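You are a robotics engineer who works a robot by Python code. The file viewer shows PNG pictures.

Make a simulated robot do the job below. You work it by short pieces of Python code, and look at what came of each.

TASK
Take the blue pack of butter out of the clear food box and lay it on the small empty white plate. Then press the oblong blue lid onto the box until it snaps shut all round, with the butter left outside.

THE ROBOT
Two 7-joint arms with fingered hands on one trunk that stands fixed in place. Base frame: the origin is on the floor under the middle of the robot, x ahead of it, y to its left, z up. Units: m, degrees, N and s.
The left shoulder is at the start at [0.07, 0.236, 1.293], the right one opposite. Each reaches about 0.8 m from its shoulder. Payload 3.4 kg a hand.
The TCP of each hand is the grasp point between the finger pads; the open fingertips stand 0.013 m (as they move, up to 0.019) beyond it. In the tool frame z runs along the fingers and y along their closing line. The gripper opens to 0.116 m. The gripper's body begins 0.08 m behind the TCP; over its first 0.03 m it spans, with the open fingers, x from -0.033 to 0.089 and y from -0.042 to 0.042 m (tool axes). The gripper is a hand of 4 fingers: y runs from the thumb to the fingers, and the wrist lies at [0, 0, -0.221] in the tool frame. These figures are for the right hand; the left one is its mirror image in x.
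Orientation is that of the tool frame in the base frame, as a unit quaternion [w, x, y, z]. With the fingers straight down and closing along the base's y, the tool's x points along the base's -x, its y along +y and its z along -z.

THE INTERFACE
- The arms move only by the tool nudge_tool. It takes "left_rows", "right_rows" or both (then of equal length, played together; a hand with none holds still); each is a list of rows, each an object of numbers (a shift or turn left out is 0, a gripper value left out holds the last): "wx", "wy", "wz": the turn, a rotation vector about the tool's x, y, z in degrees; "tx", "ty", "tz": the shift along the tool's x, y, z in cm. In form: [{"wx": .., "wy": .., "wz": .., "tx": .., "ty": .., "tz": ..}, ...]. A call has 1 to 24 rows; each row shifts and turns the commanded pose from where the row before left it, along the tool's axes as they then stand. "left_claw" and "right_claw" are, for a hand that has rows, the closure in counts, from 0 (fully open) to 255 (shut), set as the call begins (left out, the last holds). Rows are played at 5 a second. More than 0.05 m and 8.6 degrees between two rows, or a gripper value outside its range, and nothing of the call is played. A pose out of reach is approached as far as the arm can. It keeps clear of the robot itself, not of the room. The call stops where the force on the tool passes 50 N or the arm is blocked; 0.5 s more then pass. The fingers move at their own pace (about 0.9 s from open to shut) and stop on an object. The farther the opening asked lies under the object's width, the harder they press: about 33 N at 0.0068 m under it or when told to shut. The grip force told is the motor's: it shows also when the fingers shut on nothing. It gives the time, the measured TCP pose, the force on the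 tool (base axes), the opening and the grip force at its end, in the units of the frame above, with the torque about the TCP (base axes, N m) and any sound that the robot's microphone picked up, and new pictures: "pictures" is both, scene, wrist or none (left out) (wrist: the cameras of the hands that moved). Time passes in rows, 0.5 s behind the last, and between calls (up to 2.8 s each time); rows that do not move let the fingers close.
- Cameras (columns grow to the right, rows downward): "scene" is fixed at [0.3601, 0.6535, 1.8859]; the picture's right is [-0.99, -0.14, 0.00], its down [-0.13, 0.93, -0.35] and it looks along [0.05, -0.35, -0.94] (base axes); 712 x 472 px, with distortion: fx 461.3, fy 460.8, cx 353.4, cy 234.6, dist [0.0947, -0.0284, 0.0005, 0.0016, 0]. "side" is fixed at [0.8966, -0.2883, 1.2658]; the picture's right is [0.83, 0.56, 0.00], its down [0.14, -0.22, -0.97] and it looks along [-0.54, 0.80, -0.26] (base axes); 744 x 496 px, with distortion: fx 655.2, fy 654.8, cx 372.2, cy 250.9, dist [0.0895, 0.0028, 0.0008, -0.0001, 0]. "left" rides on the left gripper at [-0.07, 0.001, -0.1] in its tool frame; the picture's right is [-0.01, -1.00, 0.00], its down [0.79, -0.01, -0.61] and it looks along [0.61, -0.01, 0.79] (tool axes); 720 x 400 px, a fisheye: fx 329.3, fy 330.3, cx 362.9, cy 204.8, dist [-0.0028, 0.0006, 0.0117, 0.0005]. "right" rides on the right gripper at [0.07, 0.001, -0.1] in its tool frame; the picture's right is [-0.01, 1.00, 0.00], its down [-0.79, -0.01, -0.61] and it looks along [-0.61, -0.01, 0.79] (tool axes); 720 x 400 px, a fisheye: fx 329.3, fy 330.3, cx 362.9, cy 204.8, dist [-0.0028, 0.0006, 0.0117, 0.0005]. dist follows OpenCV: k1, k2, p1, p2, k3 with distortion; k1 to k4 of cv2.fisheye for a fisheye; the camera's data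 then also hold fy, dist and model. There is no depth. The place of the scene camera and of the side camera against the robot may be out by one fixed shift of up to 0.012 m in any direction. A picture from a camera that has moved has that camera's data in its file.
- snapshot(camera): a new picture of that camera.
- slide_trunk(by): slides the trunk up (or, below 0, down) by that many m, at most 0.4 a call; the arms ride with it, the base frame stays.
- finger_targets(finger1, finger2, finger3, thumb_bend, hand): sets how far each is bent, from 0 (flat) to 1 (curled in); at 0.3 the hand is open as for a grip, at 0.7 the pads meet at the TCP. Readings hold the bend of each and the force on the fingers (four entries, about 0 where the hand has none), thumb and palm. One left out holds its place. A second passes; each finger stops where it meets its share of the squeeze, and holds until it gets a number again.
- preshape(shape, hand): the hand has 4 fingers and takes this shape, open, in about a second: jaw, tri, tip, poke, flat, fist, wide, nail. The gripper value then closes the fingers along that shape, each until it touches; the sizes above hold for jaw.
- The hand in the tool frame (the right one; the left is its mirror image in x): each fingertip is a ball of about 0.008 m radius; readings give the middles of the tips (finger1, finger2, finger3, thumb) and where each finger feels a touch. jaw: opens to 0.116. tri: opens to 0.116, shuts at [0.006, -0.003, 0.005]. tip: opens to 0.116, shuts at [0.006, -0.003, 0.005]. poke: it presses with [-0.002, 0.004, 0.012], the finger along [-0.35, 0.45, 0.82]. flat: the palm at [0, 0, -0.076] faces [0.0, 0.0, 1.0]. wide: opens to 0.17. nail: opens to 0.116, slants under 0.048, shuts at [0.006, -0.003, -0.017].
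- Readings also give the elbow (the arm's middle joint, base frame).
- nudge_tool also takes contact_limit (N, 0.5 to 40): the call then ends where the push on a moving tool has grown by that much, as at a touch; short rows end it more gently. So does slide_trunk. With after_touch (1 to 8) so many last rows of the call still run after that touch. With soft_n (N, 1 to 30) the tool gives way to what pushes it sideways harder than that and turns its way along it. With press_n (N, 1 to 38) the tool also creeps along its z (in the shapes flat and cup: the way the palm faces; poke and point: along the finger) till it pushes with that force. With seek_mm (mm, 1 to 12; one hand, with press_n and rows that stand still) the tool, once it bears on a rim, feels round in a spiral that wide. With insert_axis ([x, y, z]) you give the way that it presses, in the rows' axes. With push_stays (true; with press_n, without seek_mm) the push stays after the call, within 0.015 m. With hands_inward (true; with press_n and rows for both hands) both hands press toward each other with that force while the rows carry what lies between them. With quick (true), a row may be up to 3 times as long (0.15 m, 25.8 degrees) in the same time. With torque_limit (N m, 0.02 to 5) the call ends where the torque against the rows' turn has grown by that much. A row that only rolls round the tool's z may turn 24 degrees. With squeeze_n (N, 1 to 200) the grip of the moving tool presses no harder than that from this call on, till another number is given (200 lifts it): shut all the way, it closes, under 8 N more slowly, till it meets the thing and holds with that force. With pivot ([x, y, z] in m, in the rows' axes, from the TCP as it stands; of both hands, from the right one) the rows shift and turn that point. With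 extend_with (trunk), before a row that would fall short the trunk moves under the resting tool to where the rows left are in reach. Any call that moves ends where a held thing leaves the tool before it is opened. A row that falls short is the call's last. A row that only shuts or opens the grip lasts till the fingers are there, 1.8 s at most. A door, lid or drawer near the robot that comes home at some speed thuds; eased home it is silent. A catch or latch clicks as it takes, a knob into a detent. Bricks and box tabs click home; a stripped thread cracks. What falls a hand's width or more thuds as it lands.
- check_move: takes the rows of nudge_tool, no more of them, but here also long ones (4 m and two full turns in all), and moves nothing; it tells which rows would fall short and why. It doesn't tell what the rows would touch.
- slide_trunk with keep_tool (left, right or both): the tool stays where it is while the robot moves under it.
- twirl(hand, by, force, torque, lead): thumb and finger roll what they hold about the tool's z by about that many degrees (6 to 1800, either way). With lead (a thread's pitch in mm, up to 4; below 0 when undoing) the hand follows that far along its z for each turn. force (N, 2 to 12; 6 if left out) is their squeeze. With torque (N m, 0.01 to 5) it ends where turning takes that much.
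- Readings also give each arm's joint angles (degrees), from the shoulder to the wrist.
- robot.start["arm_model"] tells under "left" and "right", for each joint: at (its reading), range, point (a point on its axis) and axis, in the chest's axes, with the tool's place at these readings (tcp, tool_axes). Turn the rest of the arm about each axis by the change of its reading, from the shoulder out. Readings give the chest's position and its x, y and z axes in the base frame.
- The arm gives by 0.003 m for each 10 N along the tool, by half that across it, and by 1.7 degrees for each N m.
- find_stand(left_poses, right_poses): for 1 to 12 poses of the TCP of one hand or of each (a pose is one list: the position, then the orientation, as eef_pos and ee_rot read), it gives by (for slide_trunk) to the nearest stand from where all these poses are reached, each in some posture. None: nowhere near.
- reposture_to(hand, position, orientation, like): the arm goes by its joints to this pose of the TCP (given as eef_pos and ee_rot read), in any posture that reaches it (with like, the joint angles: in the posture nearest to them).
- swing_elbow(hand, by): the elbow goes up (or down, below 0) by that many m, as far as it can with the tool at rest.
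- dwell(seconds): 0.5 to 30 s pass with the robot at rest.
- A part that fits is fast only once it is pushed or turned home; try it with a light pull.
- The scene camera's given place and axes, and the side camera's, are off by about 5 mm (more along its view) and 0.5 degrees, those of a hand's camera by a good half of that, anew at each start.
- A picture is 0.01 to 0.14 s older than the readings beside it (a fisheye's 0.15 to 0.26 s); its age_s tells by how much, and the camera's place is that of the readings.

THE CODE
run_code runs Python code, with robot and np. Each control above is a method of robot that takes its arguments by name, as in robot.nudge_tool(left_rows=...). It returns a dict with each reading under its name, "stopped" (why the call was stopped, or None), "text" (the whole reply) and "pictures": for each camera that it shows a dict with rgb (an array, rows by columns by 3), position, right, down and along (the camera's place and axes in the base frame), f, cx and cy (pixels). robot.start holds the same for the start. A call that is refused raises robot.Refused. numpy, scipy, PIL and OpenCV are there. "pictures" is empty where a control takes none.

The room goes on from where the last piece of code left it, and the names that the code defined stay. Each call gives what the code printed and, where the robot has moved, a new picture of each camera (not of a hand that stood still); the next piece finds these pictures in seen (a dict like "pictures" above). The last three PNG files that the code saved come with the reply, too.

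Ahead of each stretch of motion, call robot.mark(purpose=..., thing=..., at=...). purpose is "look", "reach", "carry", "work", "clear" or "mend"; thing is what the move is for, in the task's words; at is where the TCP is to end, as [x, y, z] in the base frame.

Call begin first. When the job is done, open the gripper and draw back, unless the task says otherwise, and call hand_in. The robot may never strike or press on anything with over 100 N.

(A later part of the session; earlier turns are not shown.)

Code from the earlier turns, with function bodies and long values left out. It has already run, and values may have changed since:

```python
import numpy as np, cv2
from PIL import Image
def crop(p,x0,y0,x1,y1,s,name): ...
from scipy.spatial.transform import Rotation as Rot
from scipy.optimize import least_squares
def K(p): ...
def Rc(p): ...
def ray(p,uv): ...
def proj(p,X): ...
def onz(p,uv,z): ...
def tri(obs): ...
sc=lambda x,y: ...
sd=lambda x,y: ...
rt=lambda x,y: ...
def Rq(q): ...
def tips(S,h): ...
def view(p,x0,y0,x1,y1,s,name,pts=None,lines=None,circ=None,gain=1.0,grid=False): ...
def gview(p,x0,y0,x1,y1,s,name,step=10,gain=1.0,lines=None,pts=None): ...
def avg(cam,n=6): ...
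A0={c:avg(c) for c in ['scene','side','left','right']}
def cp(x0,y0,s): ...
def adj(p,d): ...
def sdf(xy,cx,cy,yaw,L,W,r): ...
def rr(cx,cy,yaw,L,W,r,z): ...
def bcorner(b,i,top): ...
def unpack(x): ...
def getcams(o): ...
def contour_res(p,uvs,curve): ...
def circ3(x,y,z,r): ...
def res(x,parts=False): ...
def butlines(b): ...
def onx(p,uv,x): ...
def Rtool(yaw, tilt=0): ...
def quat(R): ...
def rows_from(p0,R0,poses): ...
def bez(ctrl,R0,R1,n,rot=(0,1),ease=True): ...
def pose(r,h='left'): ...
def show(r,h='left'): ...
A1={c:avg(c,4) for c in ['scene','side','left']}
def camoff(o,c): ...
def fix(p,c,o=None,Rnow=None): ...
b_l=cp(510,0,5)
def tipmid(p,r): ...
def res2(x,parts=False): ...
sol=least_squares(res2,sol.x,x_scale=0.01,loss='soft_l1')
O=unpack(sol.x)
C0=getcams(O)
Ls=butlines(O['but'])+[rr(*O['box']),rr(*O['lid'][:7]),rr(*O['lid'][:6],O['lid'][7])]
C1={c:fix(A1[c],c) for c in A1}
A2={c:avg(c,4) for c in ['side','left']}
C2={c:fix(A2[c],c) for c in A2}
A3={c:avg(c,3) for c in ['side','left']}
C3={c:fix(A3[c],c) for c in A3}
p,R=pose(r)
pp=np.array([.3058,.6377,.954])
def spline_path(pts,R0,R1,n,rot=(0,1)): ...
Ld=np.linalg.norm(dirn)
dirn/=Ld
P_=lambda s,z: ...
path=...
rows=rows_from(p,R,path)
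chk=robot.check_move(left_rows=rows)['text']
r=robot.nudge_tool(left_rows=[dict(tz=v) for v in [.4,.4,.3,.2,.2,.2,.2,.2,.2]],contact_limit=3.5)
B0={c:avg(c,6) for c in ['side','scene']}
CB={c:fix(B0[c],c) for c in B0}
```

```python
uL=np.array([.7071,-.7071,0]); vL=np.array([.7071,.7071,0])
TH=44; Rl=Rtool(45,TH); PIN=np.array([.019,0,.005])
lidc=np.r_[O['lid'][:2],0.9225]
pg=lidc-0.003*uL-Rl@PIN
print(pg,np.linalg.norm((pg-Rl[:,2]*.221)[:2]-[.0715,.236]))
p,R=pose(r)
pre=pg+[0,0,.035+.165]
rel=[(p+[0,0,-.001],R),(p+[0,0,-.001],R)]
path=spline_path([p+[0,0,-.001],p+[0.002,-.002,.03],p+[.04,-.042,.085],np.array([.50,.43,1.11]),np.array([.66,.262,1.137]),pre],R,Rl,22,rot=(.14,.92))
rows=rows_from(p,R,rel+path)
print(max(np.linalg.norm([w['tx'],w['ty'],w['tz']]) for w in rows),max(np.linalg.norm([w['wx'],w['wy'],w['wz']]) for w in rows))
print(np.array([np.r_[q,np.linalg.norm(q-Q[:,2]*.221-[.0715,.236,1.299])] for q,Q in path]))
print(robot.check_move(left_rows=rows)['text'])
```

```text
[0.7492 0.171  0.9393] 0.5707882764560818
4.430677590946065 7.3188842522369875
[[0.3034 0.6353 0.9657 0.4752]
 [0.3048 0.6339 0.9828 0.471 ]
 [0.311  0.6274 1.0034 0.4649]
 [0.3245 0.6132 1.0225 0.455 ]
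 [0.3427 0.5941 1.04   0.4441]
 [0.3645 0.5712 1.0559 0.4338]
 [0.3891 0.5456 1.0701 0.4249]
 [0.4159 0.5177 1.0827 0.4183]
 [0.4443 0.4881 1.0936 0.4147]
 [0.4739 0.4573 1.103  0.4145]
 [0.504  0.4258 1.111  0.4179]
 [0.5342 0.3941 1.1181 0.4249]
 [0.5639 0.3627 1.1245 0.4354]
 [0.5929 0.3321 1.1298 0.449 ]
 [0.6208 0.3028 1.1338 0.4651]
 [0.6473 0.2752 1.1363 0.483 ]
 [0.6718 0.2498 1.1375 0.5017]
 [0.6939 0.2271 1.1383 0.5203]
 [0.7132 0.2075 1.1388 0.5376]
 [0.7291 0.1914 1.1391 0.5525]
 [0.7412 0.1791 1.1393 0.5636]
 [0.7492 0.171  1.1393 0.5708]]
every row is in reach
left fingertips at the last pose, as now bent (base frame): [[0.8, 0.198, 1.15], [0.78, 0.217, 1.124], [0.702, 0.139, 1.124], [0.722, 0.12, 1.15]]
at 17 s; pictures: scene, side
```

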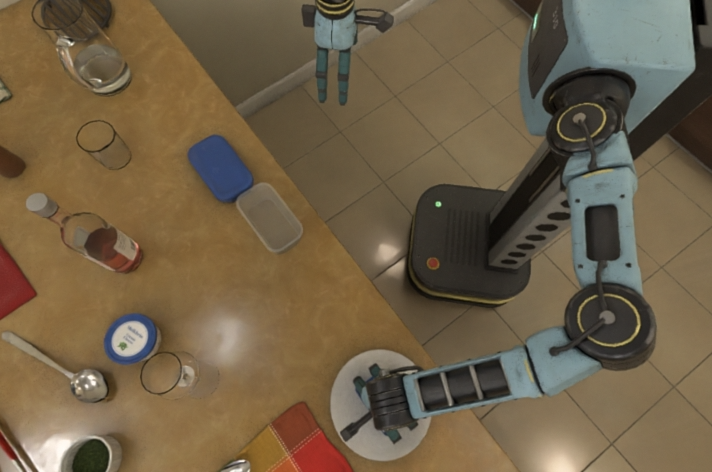

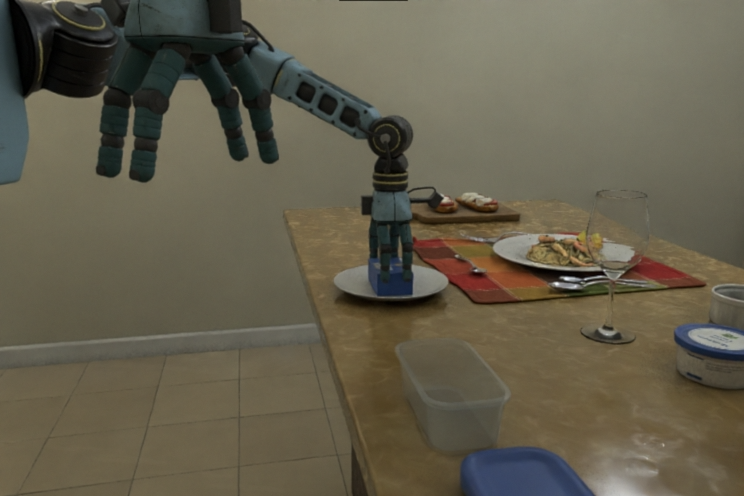

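```python
robot.mark(purpose='clear',thing='blue pack of butter',at=[float(v) for v in p+[0,0,-.001]])
r=robot.nudge_tool(left_rows=rows[:1],left_claw=0)
print(r['stopped'],r['left_finger_gap'],r['left_finger forces'],r['left_eef_pos'],r.get('sound'))
if r['left_finger_gap']>0.11:
    robot.mark(purpose='reach',thing='oblong blue lid',at=[float(v) for v in pg])
    r=robot.nudge_tool(left_rows=rows[2:])
    show(r)
```

```text
None 0.1157 [0.0, 0.1, 0.1, 0.0, 0.0, 0.0] [0.3035, 0.6376, 0.9522] None
stopped None t 24.0
pos [0.7496 0.1713 1.1407] yaw 44.97 z [ 0.4908 -0.4957 -0.7165]
ft_force [0.4, 0.2, 0.2]
ft_torque [0.0, -0.01, 0.0]
finger_gap 0.1157
grasp_force 0.1
bend [0.3, 0.3, 0.3, 0.3]
finger forces [0.1, 0.0, 0.0, 0.0, 0.0, 0.0]
fingertips [[-0.0193, 0.066, 0.0045], [0.0198, 0.0658, 0.0048], [0.0187, -0.0662, 0.0046], [-0.0192, -0.0675, 0.0042]]
joint angles [80.8, 20.8, -59.8, 35.9, -90.5, 61.8, -129.2]
elbow [0.3339, 0.3087, 1.2731]
{"left joints allow a turn about the tool's z of": [40.0, -300.0], 'trunk travel left (down, up)': [-0.806, 0.134], 'chest position': [0.0049, 0.002, 1.2998]}
at 24 s; pictures: scene, left, side
```

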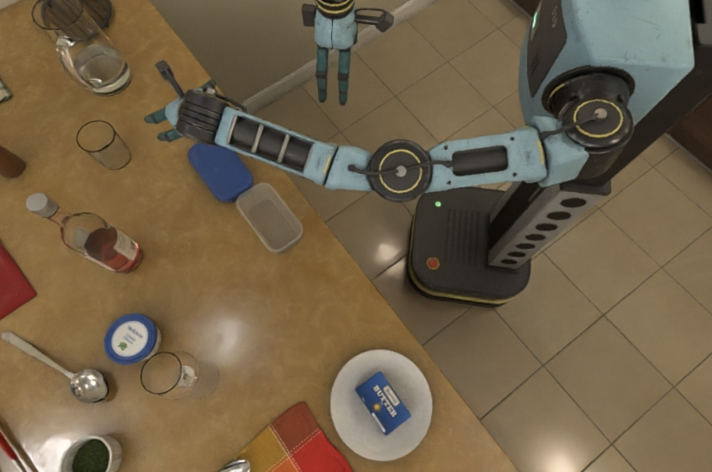

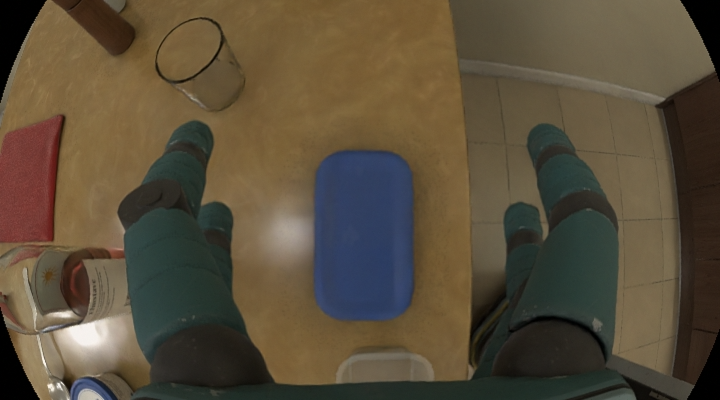

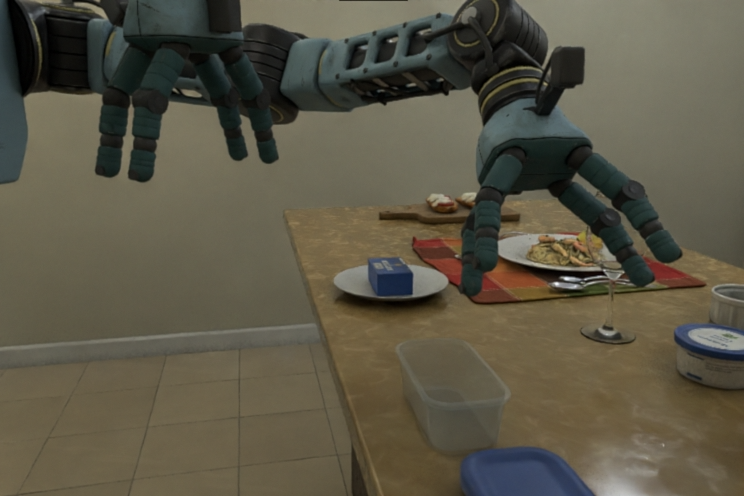

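```python
r4=r
A4={c:avg(c,5) for c in ['side','left','scene']}
C4={c:fix(A4[c],c) for c in A4}
gview(C4['left'],290,135,440,400,4,'a.png',step=20,gain=1.6,lines=Ls[2:])
i1=gview(C3['left'],545,15,720,215,4,'b.png',step=20,gain=2.0)
i2=gview(C2['left'],560,25,720,225,4,'b.png',step=20,gain=2.0)
im=Image.new('RGB',(1340,800));im.paste(i1,(0,0));im.paste(i2,(700,0));im.save('b.png')
gview(C4['side'],440,430,520,496,12,'c.png',gain=2.0)
```

```text
at 24 s; pictures: a.png, b.png, c.png
```

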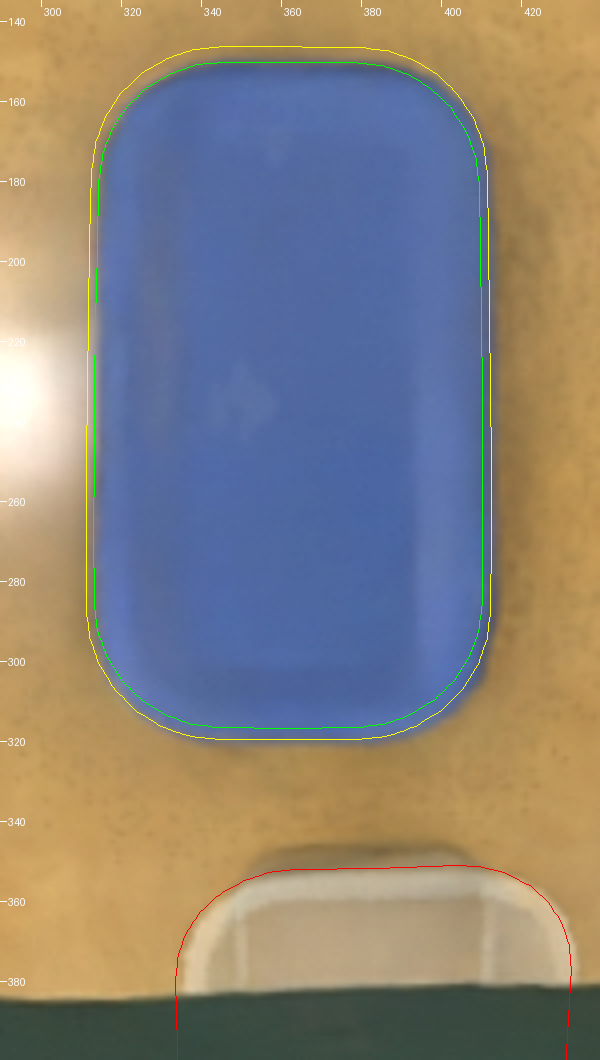

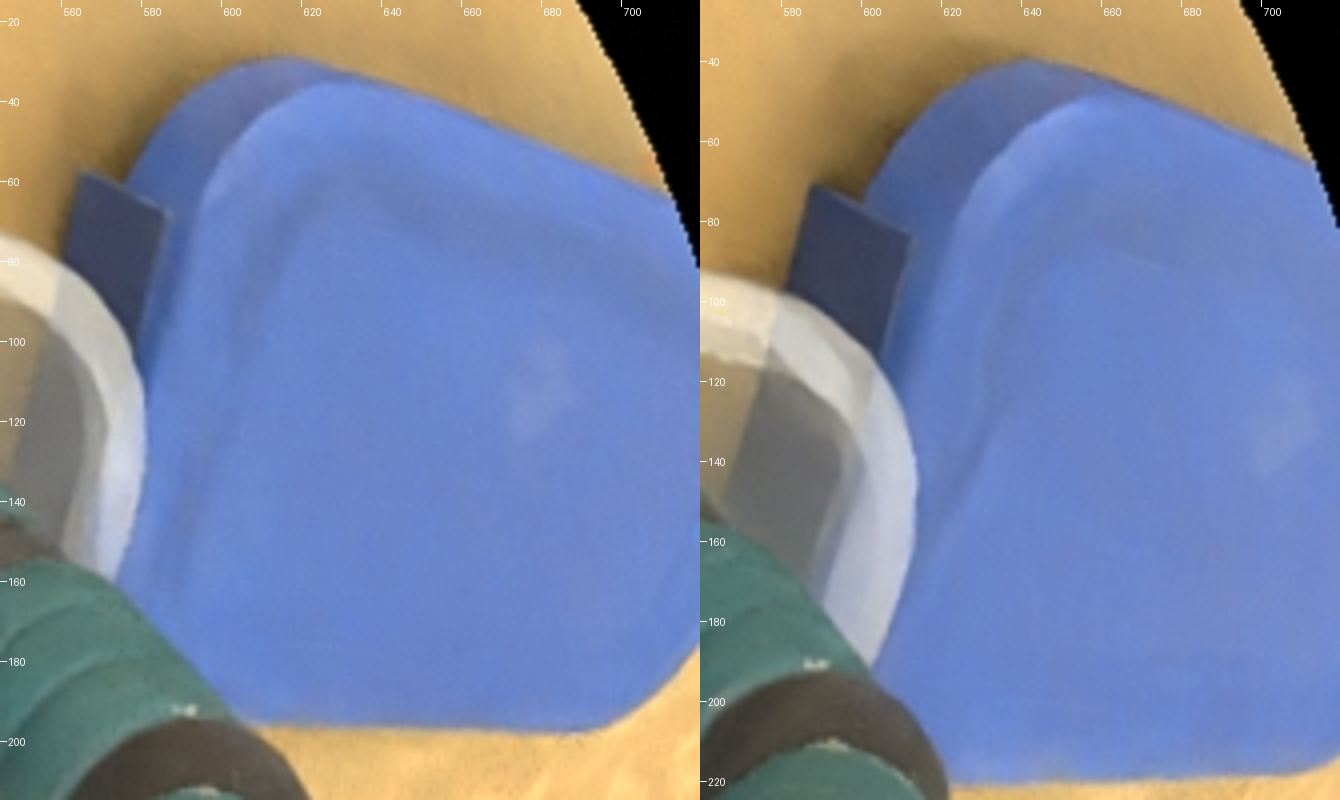

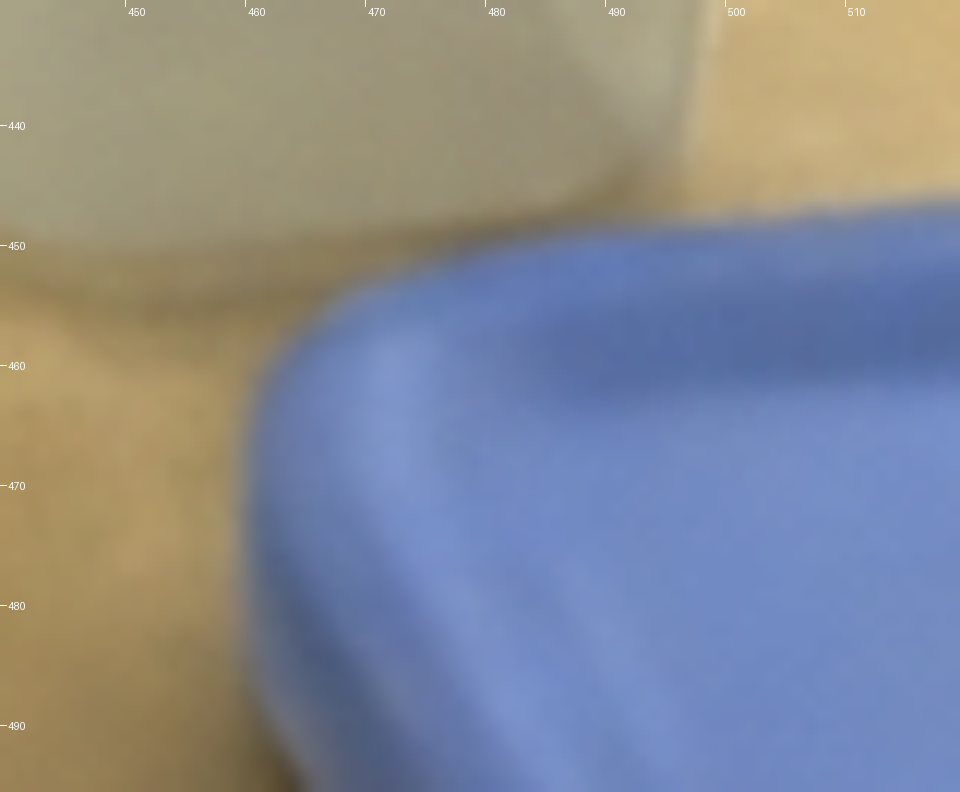

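```python
c3=cp(545,15,4); c2=cp(560,25,4)
print('tab bottom',tri([(C1['left'],b_l((143,228))),(C3['left'],c3((82,170))),(C2['left'],c2((112,183)))]))
print('tab top',tri([(C1['left'],b_l((222,268))),(C3['left'],c3((170,212))),(C2['left'],c2((213,234)))]))
def uvz(X): X=np.atleast_2d(X); d=X-np.r_[O['lid'][:2],0]; return np.c_[d@uL,d@vL,X[:,2]]
def onu(p,uv,s):
    d=np.atleast_2d(ray(p,uv)); o=p['position']; t=(s-(o-np.r_[O['lid'][:2],0])@uL)/(d@uL); return o+d*t[:,None]
for s in [-.084,-.087,-.09]:
    print(s,uvz(onu(C3['left'],c3([(82,170),(170,212)]),s)),uvz(onu(C2['left'],c2([(112,183),(213,234)]),s)))
def enh(p,x0,y0,x1,y1,s,name,g=0.55):
    q=dict(p); q['rgb']=(255*(p['rgb']/255.)**g).astype(np.uint8); return gview(q,x0,y0,x1,y1,s,name)
enh(C0['right'],368,175,492,280,9,'a.png')
enh(C4['scene'],180,135,265,211,11,'b.png')
```

```text
tab bottom (array([0.7028, 0.251 , 0.904 ]), [array([-0.3,  1.6]), array([-0.1, -1.5]), array([ 0.5, -0.2])])
tab top (array([0.7021, 0.252 , 0.9272]), [array([0.4, 1.1]), array([-1.2, -1.9]), array([0.8, 0.8])])
-0.084 [[-0.084   0.0233  0.9073]
 [-0.084   0.0235  0.9294]] [[-0.084   0.0239  0.9061]
 [-0.084   0.0243  0.9272]]
-0.087 [[-0.087   0.0239  0.9117]
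 [-0.087   0.0241  0.9333]] [[-0.087   0.0245  0.9099]
 [-0.087   0.0249  0.9304]]
-0.09 [[-0.09    0.0245  0.9162]
 [-0.09    0.0247  0.9371]] [[-0.09    0.0251  0.9137]
 [-0.09    0.0255  0.9337]]
at 24 s; pictures: a.png, b.png
```

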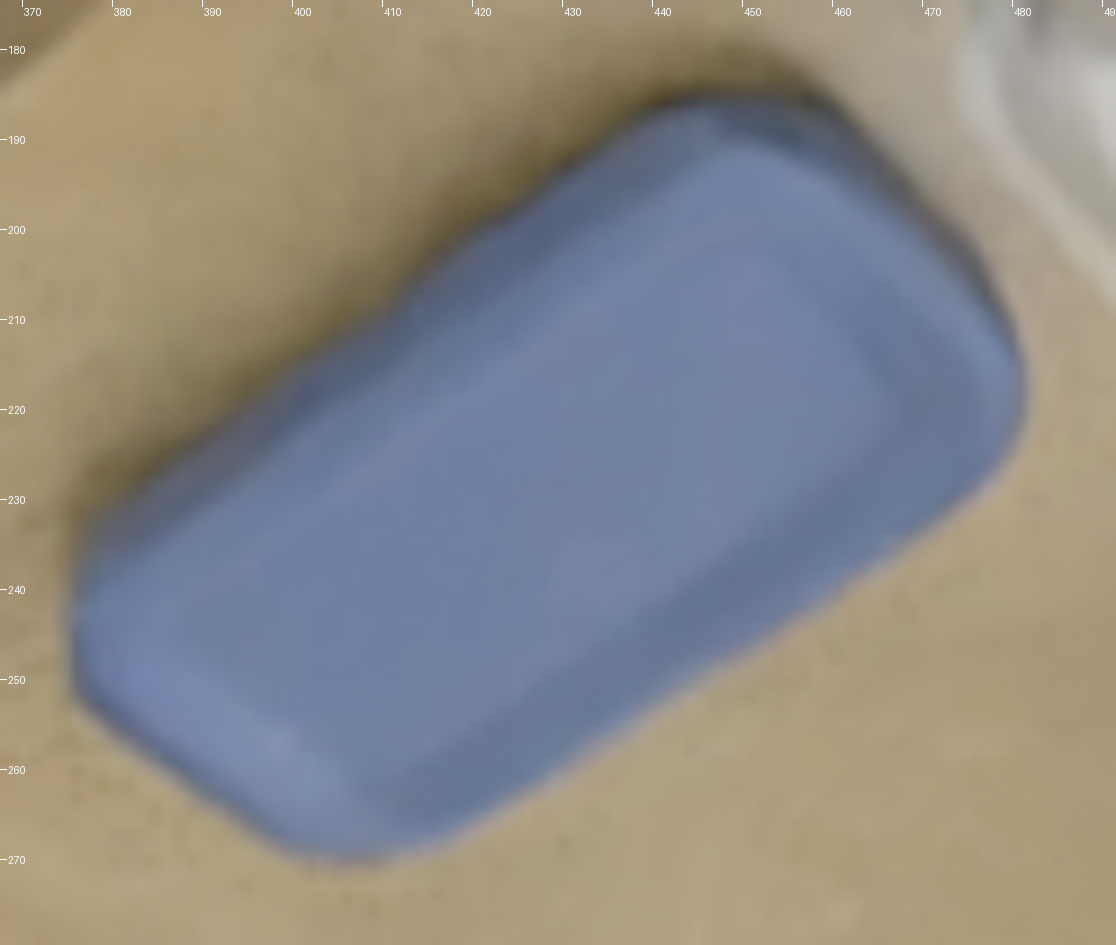

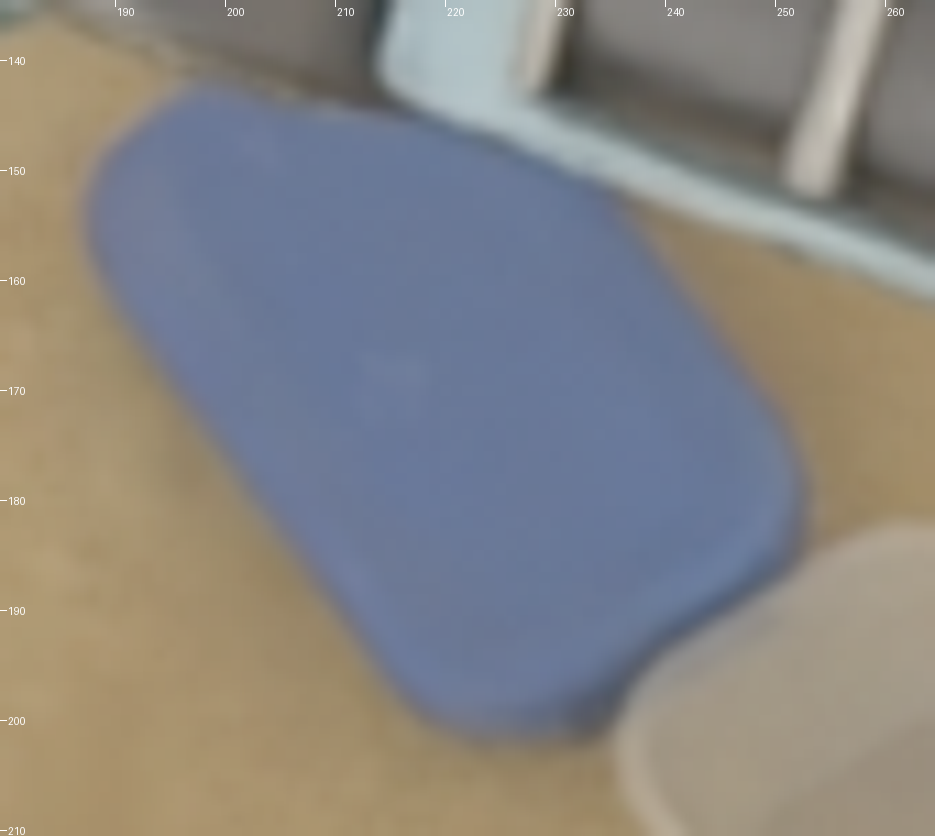

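```python
robot.mark(purpose='reach',thing='oblong blue lid',at=[float(v) for v in pg])
r=robot.slide_trunk(by=-0.168)
show(r); print(r['right_eef_pos'])
r5=r
A5={c:avg(c,4) for c in ['side','left','right']}
C5={c:fix(A5[c],c) for c in A5}
gview(C5['left'],150,0,580,400,2,'a.png',step=20,gain=1.5,lines=Ls[2:])
gview(C5['right'],330,120,660,400,3,'b.png',step=20,gain=1.5,lines=Ls[2:])
```

```text
stopped None t 27.0
pos [0.7479 0.1711 0.9742] yaw 44.97 z [ 0.4908 -0.4957 -0.7165]
ft_force [-0.2, -0.6, 0.0]
ft_torque [-0.01, 0.0, 0.02]
finger_gap 0.1157
grasp_force 0.0
bend [0.3, 0.3, 0.3, 0.3]
finger forces [0.0, 0.0, 0.0, 0.0, 0.0, 0.1]
fingertips [[-0.0193, 0.066, 0.0045], [0.0198, 0.0658, 0.0048], [0.0187, -0.0662, 0.0046], [-0.0192, -0.0675, 0.0042]]
joint angles [81.3, 20.9, -61.0, 35.5, -89.3, 61.6, -129.5]
elbow [0.3323, 0.3101, 1.1036]
{'trunk travel left (down, up)': [-0.638, 0.302], 'chest position': [0.0036, 0.0009, 1.1314]}
[0.4681, 0.0823, 1.0409]
at 27 s; pictures: scene, right, left, side, a.png, b.png
```

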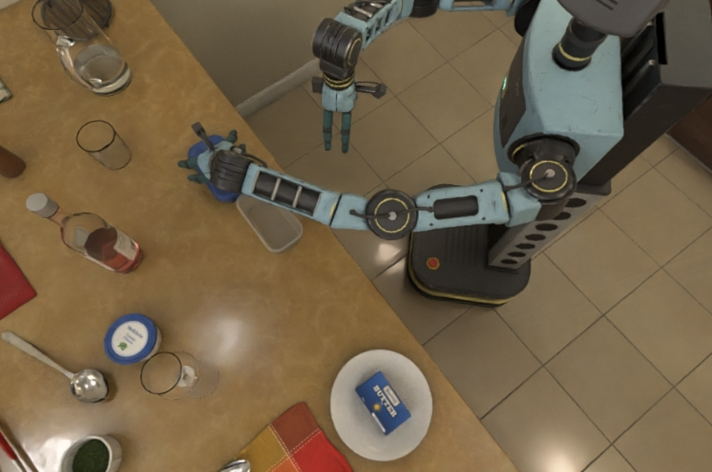

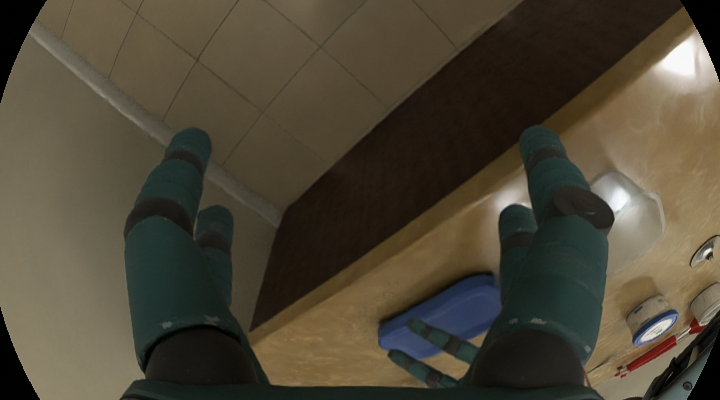

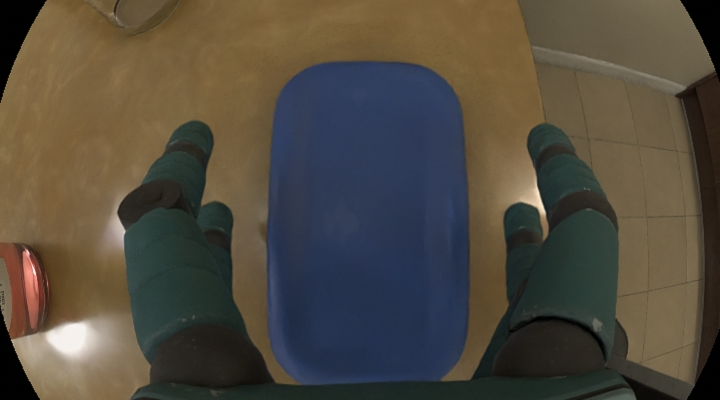

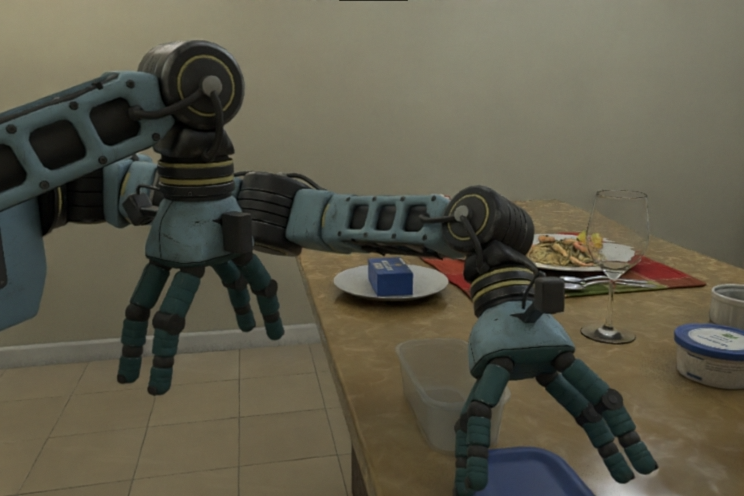

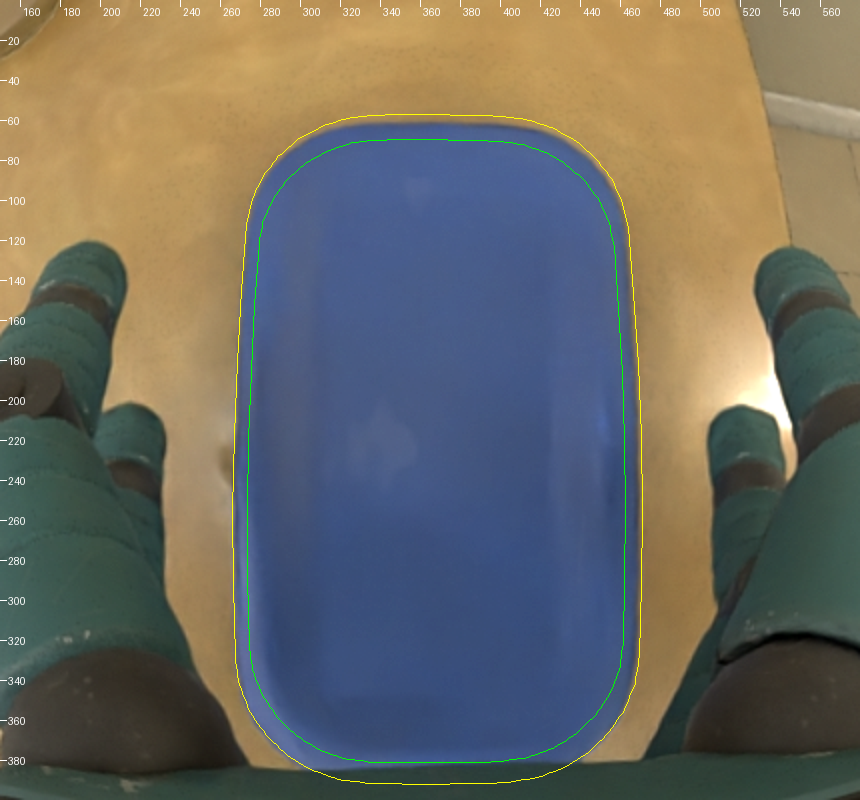

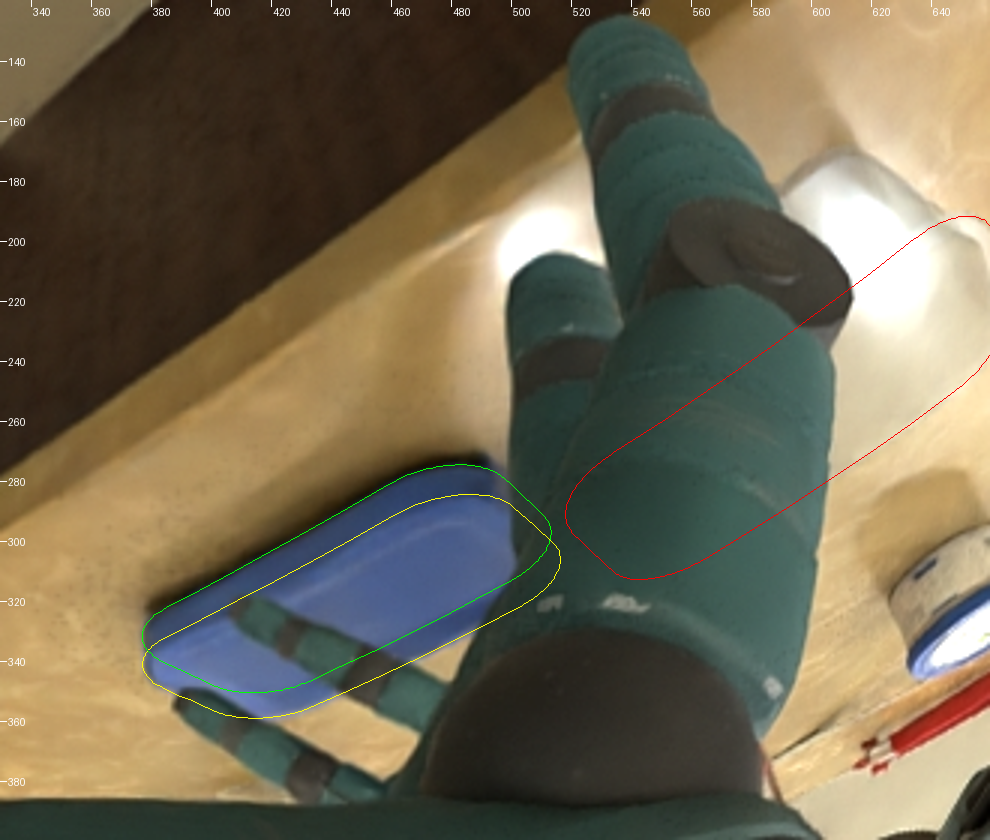

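```python
from scipy.ndimage import map_coordinates, gaussian_filter
from scipy.spatial import ConvexHull
def blue(p):
    a=p['rgb'].astype(float); return gaussian_filter((a[...,2]-a[...,0])/(a.sum(2)+10),0.5)
def hull(p,X):
    uv=proj(p,X); h=uv[ConvexHull(uv).vertices]; return np.vstack([h,h[:1]])
def resample(h,step):
    s=np.r_[0,np.cumsum(np.linalg.norm(np.diff(h,axis=0),axis=1))]; t=np.arange(0,s[-1],step)
    q=np.c_[np.interp(t,s,h[:,0]),np.interp(t,s,h[:,1])]; tg=np.roll(q,-1,0)-np.roll(q,1,0); n=np.c_[tg[:,1],-tg[:,0]]; n/=np.linalg.norm(n,axis=1)[:,None]
    n*=np.sign(((q-q.mean(0))*n).sum(1))[:,None]; return q,n
def blue_edges(p,X,step=6,rng=8):
    q,n=resample(hull(p,X),step); a=p['rgb'].astype(float); out=[]
    f=gaussian_filter(a[...,2]-a[...,0],0.4); t=np.arange(-rng,rng+.01,.25)
    for qi,ni in zip(q,n):
        xy=qi+t[:,None]*ni
        if xy[:,0].min()<1 or xy[:,1].min()<1 or xy[:,0].max()>a.shape[1]-2 or xy[:,1].max()>a.shape[0]-2: continue
        v=map_coordinates(f,[xy[:,1],xy[:,0]],order=1)
        g=np.gradient(v); i=g.argmin()
        if i<8 or i>len(t)-9: continue
        if v[i-8]<18 or v[i+8]>-22: continue
        w=np.maximum(-g[i-6:i+7]-0.4*-g[i],0); out.append(qi+ni*(w@t[i-6:i+7])/w.sum())
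    return np.array(out)
def poly_res(h,uvs):
    a=h[:-1];b=h[1:];ab=b-a; d=uvs[:,None]-a[None]; t=np.clip((d*ab).sum(2)/np.maximum((ab*ab).sum(1),1e-12),0,1)
    e=d-ab*t[...,None]; D=np.linalg.norm(e,axis=2); i=D.argmin(1); k=np.arange(len(uvs))
    return D[k,i]*np.sign(ab[i,0]*e[k,i,1]-ab[i,1]*e[k,i,0])
def lidX(l): return np.r_[rr(*l[:6],l[6])[::3],rr(*l[:6],l[7])[::3]]
lidviews=[('left',A4['left']),('left',A5['left']),('left',A3['left']),('left',A2['left']),('left',A1['left']),('right',A0['right']),('right',A5['right']),('scene',B0['scene']),('side',A4['side'])]
LE=[blue_edges(fix(p_,c),lidX(O['lid'])) for c,p_ in lidviews]; print([len(e) for e in LE])
def res3(x,parts=False):
    R=res2(x,True); o=unpack(x)
    for k in ['lidt','lidb','lid1']: R.pop(k)
    for j,((c,p_),e) in enumerate(zip(lidviews,LE)):
        if len(e): R['le%d'%j]=poly_res(hull(fix(p_,c,o),lidX(o['lid'])),e)/2.0
    return R if parts else np.concatenate(list(R.values()))
sol3=least_squares(res3,sol.x,x_scale=0.01,loss='soft_l1',max_nfev=25)
O3=unpack(sol3.x)
cov=np.linalg.inv(sol3.jac.T@sol3.jac); sd_=unpack(np.sqrt(np.diag(cov)))
for k in O3: print(k,O3[k],'\n  +-',sd_[k])
for k,v in res3(sol3.x,True).items(): print(k,np.round(v.mean(),2),np.round(v.std(),2))
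```

```text
[74, 132, 45, 35, 52, 37, 12, 30, 19]
cam [ 0.0003 -0.002   0.0091  0.009  -0.0012  0.0063 -0.0019  0.0023 -0.0021
  0.0044  0.0004  0.0041 -0.0021  0.0019 -0.0027  0.0022 -0.0043 -0.0063
  0.0014 -0.0001 -0.0016 -0.0081 -0.0007 -0.0029] 
  +- [0.003  0.0033 0.0047 0.0023 0.0022 0.0016 0.003  0.0032 0.0041 0.0013
 0.0015 0.0017 0.0006 0.0005 0.0007 0.0018 0.0025 0.0021 0.0014 0.0015
 0.0013 0.003  0.0026 0.0029]
shift [-0.0037  0.0005  0.0055] 
  +- [0.0031 0.0032 0.0042]
but [0.5955 0.2975 2.3533 0.098  0.0602 0.953  0.9134] 
  +- [0.0004 0.0005 0.0048 0.0006 0.0005 0.0008 0.001 ]
box [0.5954 0.2974 2.3606 0.1634 0.0906 0.0273 0.9689] 
  +- [0.0004 0.0004 0.0047 0.0009 0.0005 0.0012 0.0006]
lid [0.7434 0.1768 2.3594 0.1699 0.098  0.0307 0.935  0.9191] 
  +- [0.0004 0.0004 0.0033 0.0009 0.0005 0.0007 0.0008 0.0011]
plate [0.3071 0.6386 0.9302 0.1   ] 
  +- [0.0009 0.0009 0.001  0.0004]
floor [ 0.3591 -0.3101  0.7863  0.3328] 
  +- [0.0026 0.0037 0.0019 0.0007]
prior -0.06 0.95
but -0.09 0.62
sun 0.0 0.0
box 0.14 0.46
plate 0.11 0.77
floor 0.01 0.84
tips 0.02 0.53
but1 0.22 0.63
box1 -0.27 1.04
tip1 -0.37 0.44
sym -0.94 0.91
le0 -0.01 0.38
le1 -0.08 0.21
le2 0.27 0.57
le3 -0.08 0.26
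le4 0.15 0.58
le5 0.02 0.15
le6 -0.03 0.23
le7 0.02 0.14
le8 0.18 0.21
at 27 s; pictures: none, as the robot has not moved
```

```python
O=O3; Ls=butlines(O['but'])+[rr(*O['box']),rr(*O['lid'][:7]),rr(*O['lid'][:6],O['lid'][7])]
Rl=Rtool(45.1,44); PIN=np.array([.019,0,.003])
pg=np.r_[O['lid'][:2],.9262]-Rl@PIN
p,R=pose(r)
path=bez([p,pg+[0,0,.015],pg],R,Rl,5)
rows=rows_from(p,R,path)
chk=robot.check_move(left_rows=rows)['text']; print(pg,chk)
robot.mark(purpose='reach',thing='oblong blue lid',at=[float(v) for v in pg])
r=robot.nudge_tool(left_rows=rows)
show(r); print(tips(r,'left'))
```

```text
[0.7516 0.1686 0.9416] every row is in reach
left fingertips at the last pose, as now bent (base frame): [[0.811, 0.203, 0.949], [0.791, 0.223, 0.924], [0.698, 0.129, 0.923], [0.717, 0.11, 0.95]]
stopped None t 28.4
pos [0.7518 0.1691 0.9407] yaw 44.99 z [ 0.4898 -0.4901 -0.721 ]
ft_force [-0.2, 0.2, 1.1]
ft_torque [-0.01, -0.01, 0.05]
finger_gap 0.1157
grasp_force 0.1
bend [0.3, 0.3, 0.3, 0.3]
finger forces [0.1, 0.0, 0.1, 0.0, 0.1, 0.1]
fingertips [[-0.0193, 0.066, 0.0045], [0.0198, 0.0658, 0.0048], [0.0187, -0.0662, 0.0046], [-0.0192, -0.0675, 0.0042]]
joint angles [79.4, 18.0, -61.0, 30.3, -88.8, 59.1, -133.5]
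elbow [0.3349, 0.297, 1.0995]
{"left joints allow a turn about the tool's z of": [30.0, -300.0], 'trunk travel left (down, up)': [-0.638, 0.302], 'chest position': [0.0037, 0.0009, 1.1314]}
[[0.8105 0.2037 0.9508]
 [0.7906 0.2234 0.9235]
 [0.6977 0.1296 0.9244]
 [0.7159 0.1095 0.951 ]]
at 28 s; pictures: scene, left, side
```

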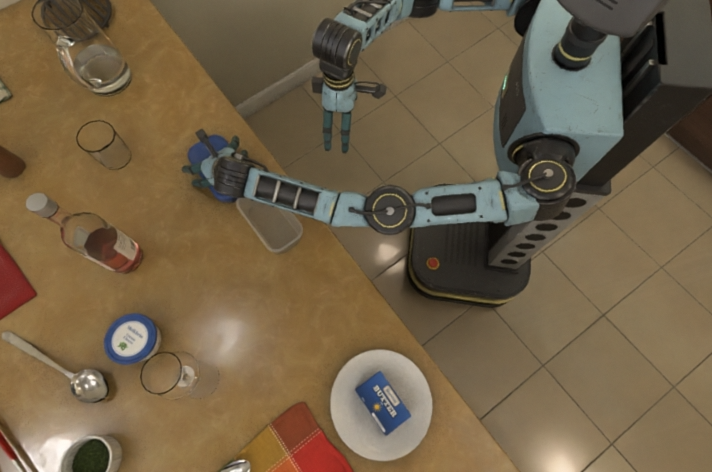

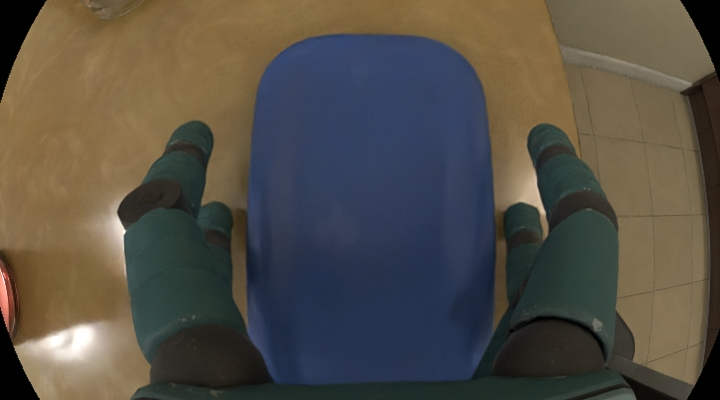

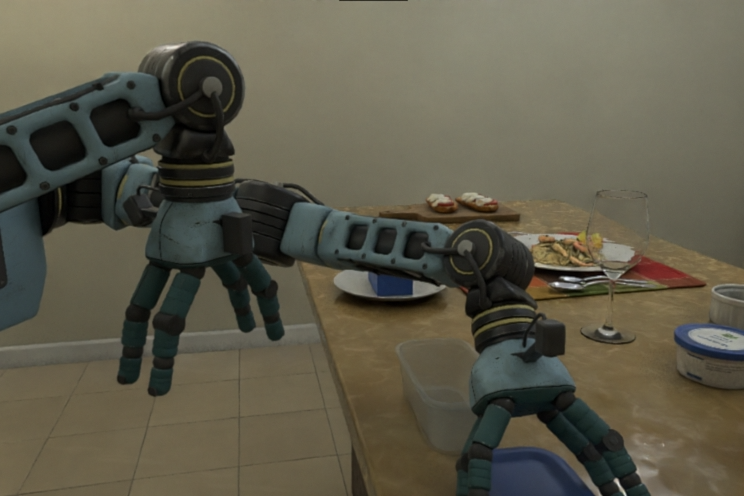

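```python
r6=r; A6={c:avg(c,3) for c in ['left','right']}
robot.mark(purpose='reach',thing='oblong blue lid',at=[float(v) for v in pg])
r=robot.nudge_tool(left_rows=[{},{}],left_claw=66,squeeze_n=14)
show(r); print(r.get('left_touch')); print(tips(r,'left'))
```

```text
stopped None t 30.5
pos [0.7518 0.1693 0.9404] yaw 44.99 z [ 0.4898 -0.4901 -0.721 ]
ft_force [0.3, -0.7, -0.2]
ft_torque [0.0, 0.01, 0.02]
finger_gap 0.0859
grasp_force 0.0
bend [0.4, 0.38, 0.38, 0.4]
finger forces [0.2, 6.1, 6.2, 0.0, 0.0, 0.1]
fingertips [[-0.0195, 0.0511, 0.0049], [0.0189, 0.0552, 0.0031], [0.0182, -0.0547, 0.0028], [-0.0187, -0.0508, 0.0047]]
joint angles [79.4, 18.0, -61.0, 30.3, -88.8, 59.1, -133.5]
elbow [0.3349, 0.297, 1.0995]
{"left joints allow a turn about the tool's z of": [30.0, -300.0], 'trunk travel left (down, up)': [-0.638, 0.302], 'chest position': [0.0038, 0.0009, 1.1313]}
[None, [0.0187, 0.0496, 0.0016], [0.0182, -0.0491, 0.0025], None]
[[0.8003 0.1931 0.9504]
 [0.7827 0.2164 0.9251]
 [0.7052 0.1385 0.9258]
 [0.7277 0.1215 0.95  ]]
at 30 s; pictures: scene, left, side
```

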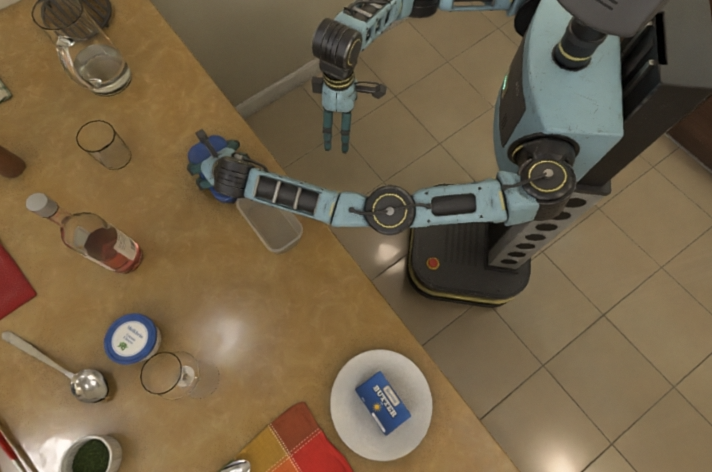

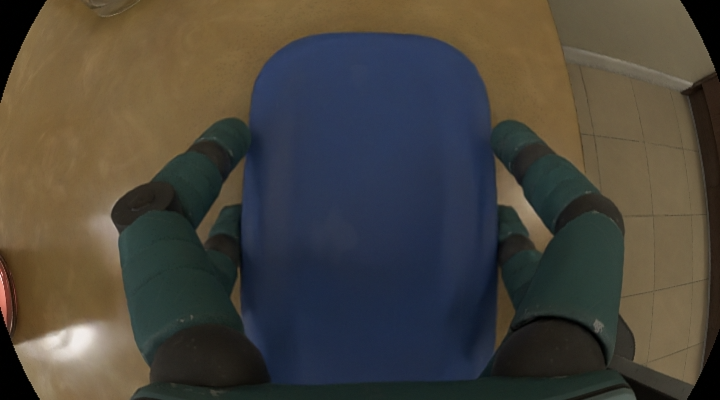

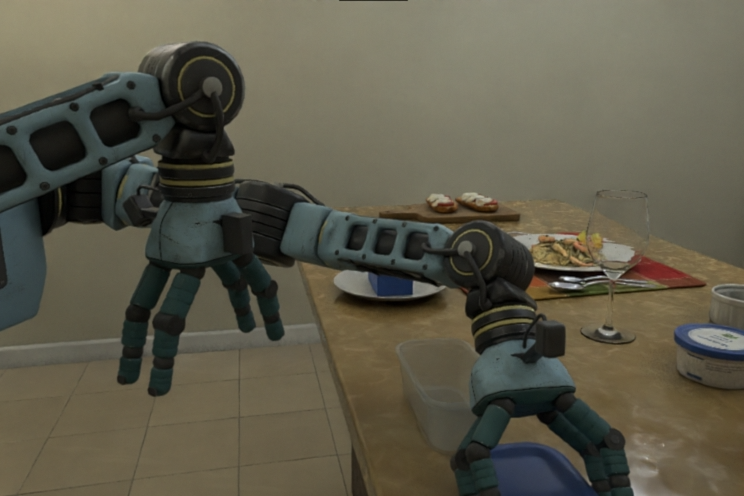

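```python
r7=r; A7={c:avg(c,3) for c in ['left','right']}
p,R=pose(r)
pbox=np.r_[O['box'][:2],.9262+.044]-Rl@PIN
robot.mark(purpose='carry',thing='oblong blue lid',at=[float(v) for v in pbox])
path=bez([p,p+[0,0,.03],p+[0,0,.058]-uL*.004],R,R,7)
rows=rows_from(p,R,path)
chk=robot.check_move(left_rows=rows)['text']; print(chk)
r=robot.nudge_tool(left_rows=rows,left_claw=77)
show(r); print(r.get('left_touch')); print(tips(r,'left'))
r8=r; A8={c:avg(c,4) for c in ['left','right','side','scene']}
```

```text
every row is in reach
left fingertips at the last pose, as now bent (base frame): [[0.798, 0.195, 1.007], [0.78, 0.218, 0.982], [0.702, 0.141, 0.982], [0.725, 0.123, 1.007]]
stopped None t 32.5
pos [0.7482 0.1708 0.9973] yaw 44.99 z [ 0.4898 -0.4901 -0.721 ]
ft_force [0.1, -0.1, -1.4]
ft_torque [-0.04, -0.03, 0.01]
finger_gap 0.0821
grasp_force 0.0
bend [0.42, 0.38, 0.38, 0.43]
finger forces [0.1, 13.5, 13.5, 0.0, 0.1, 0.0]
fingertips [[-0.0185, 0.0474, 0.0046], [0.0193, 0.0541, 0.0042], [0.0187, -0.0553, 0.0029], [-0.0194, -0.0479, 0.0033]]
joint angles [84.3, 20.3, -61.5, 34.3, -89.3, 64.0, -128.6]
elbow [0.3358, 0.308, 1.1202]
{"left joints allow a turn about the tool's z of": [40.0, -300.0], 'trunk travel left (down, up)': [-0.638, 0.302], 'chest position': [0.0038, 0.0009, 1.1313]}
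[None, [0.0196, 0.049, -0.0149], [0.0192, -0.0493, -0.0159], None]
[[0.7934 0.1926 1.0068]
 [0.7787 0.2168 0.9809]
 [0.701  0.1398 0.9823]
 [0.7258 0.1254 1.0084]]
at 33 s; pictures: scene, left, side
```

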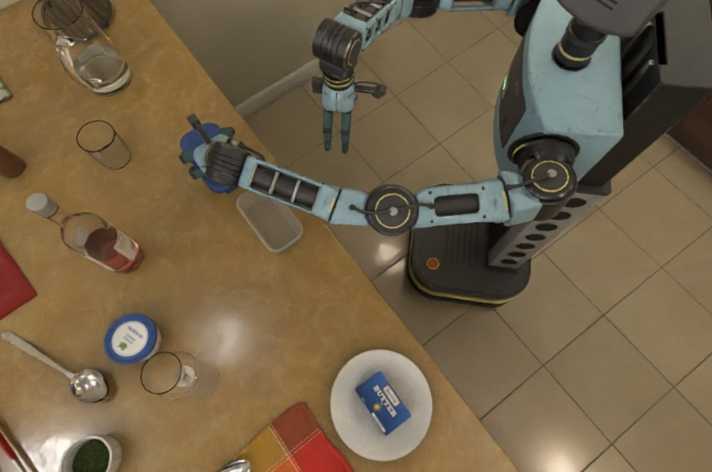

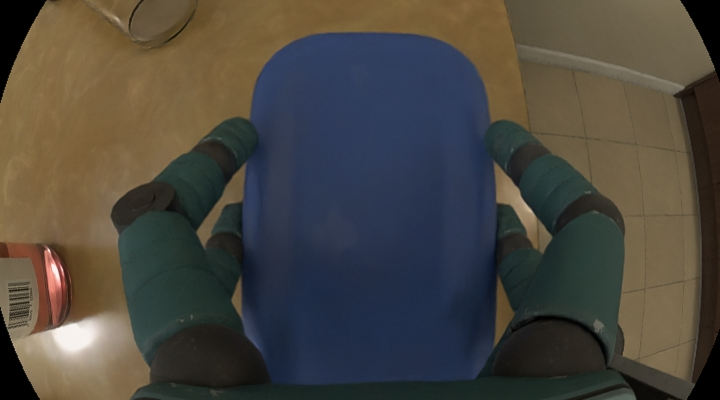

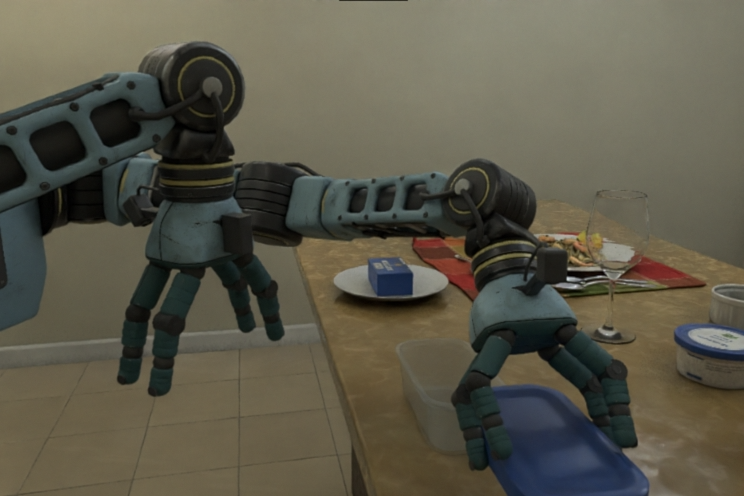

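```python
l=O['lid']; LH=l[6]-l[7]
def lid_local(step=3): return np.r_[rr(0,0,0,l[3],l[4],l[5],0)[::step],rr(0,0,0,l[3],l[4],l[5],-LH)[::step]]
def lidR(q): return Rot.from_euler('z',-45,degrees=True).as_matrix()@Rot.from_rotvec(np.radians(q[3:6])).as_matrix()
def lid_world(q,X=None): return (lid_local() if X is None else X)@lidR(q).T+q[:3]
def tabs_local(): return [np.array([[s*l[3]/2,-.024,-.004],[s*l[3]/2,.024,-.004],[s*l[3]/2,.024,-.025],[s*l[3]/2,-.024,-.025],[s*l[3]/2,-.024,-.004]]) for s in (1,-1)]
def lidlines(q): return [lid_world(q,rr(0,0,0,l[3],l[4],l[5],0)),lid_world(q,rr(0,0,0,l[3],l[4],l[5],-LH))]+[lid_world(q,t) for t in tabs_local()]
def fit_lid(A,q0,use=('left','side','scene','right'),verbose=True,prior=(.01,.01,.01,3,3,3)):
    Cc={c:fix(A[c],c) for c in use if c in A}; q=np.array(q0,float)
    for it in range(2):
        E={c:blue_edges(Cc[c],lid_world(q),step=4,rng=8 if it==0 else 6) for c in Cc}
        f=lambda x:np.r_[np.concatenate([poly_res(hull(Cc[c],lid_world(x)),e)/0.6 for c,e in E.items() if len(e)]),(x-q0)/np.array(prior)]
        s=least_squares(f,q,x_scale=[.001]*3+[1]*3,loss='soft_l1'); q=s.x
    if verbose:
        print('lid',q,'+-',np.sqrt(np.diag(np.linalg.inv(s.jac.T@s.jac))))
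        for c,e in E.items():
            if len(e): v=poly_res(hull(Cc[c],lid_world(q)),e); print(' ',c,len(e),v.mean().round(2),v.std().round(2))
    return q
q6=fit_lid(A6,np.r_[l[:2],l[6],0,0,0],prior=(.003,.003,.001,.3,.3,1))
q0=np.r_[l[:2],l[6],0,0,0]; q0[:3]+=pose(r8)[0]-pose(r6)[0]
q8=fit_lid(A8,q0)
q8l=fit_lid(A8,q0,use=('left',))
C8={c:fix(A8[c],c) for c in A8}
view(C8['side'],385,328,660,496,4,'a.png',lines=lidlines(q8)+[rr(*O['box'])],gain=1.7)
view(C8['right'],330,150,700,400,3,'b.png',lines=lidlines(q8)+[rr(*O['box'])],gain=1.7)
view(C4['scene'] if 0 else fix(B0['scene'],'scene'),225,172,315,262,10,'c.png',lines=[rr(*O['box'])],gain=1.4)
```

```text
lid [ 0.7443  0.1756  0.9345  0.2008  0.0714 -0.0323] +- [0.0001 0.0001 0.0001 0.1905 0.1509 0.067 ]
  left 158 0.04 0.43
  right 17 -0.14 0.21
lid [ 0.7386  0.1818  0.9954 -0.5228 -0.0853 -0.2226] +- [0.0002 0.0001 0.0001 0.1513 0.1287 0.1064]
  left 114 -0.19 0.62
  side 25 0.46 0.61
  scene 22 0.22 0.26
  right 22 -0.2 0.36
lid [ 0.7389  0.1813  0.9965  0.0098  1.1832 -0.4862] +- [0.0002 0.0002 0.0002 0.2374 0.276  0.11  ]
  left 109 0.0 0.38
at 33 s; pictures: a.png, b.png, c.png
```

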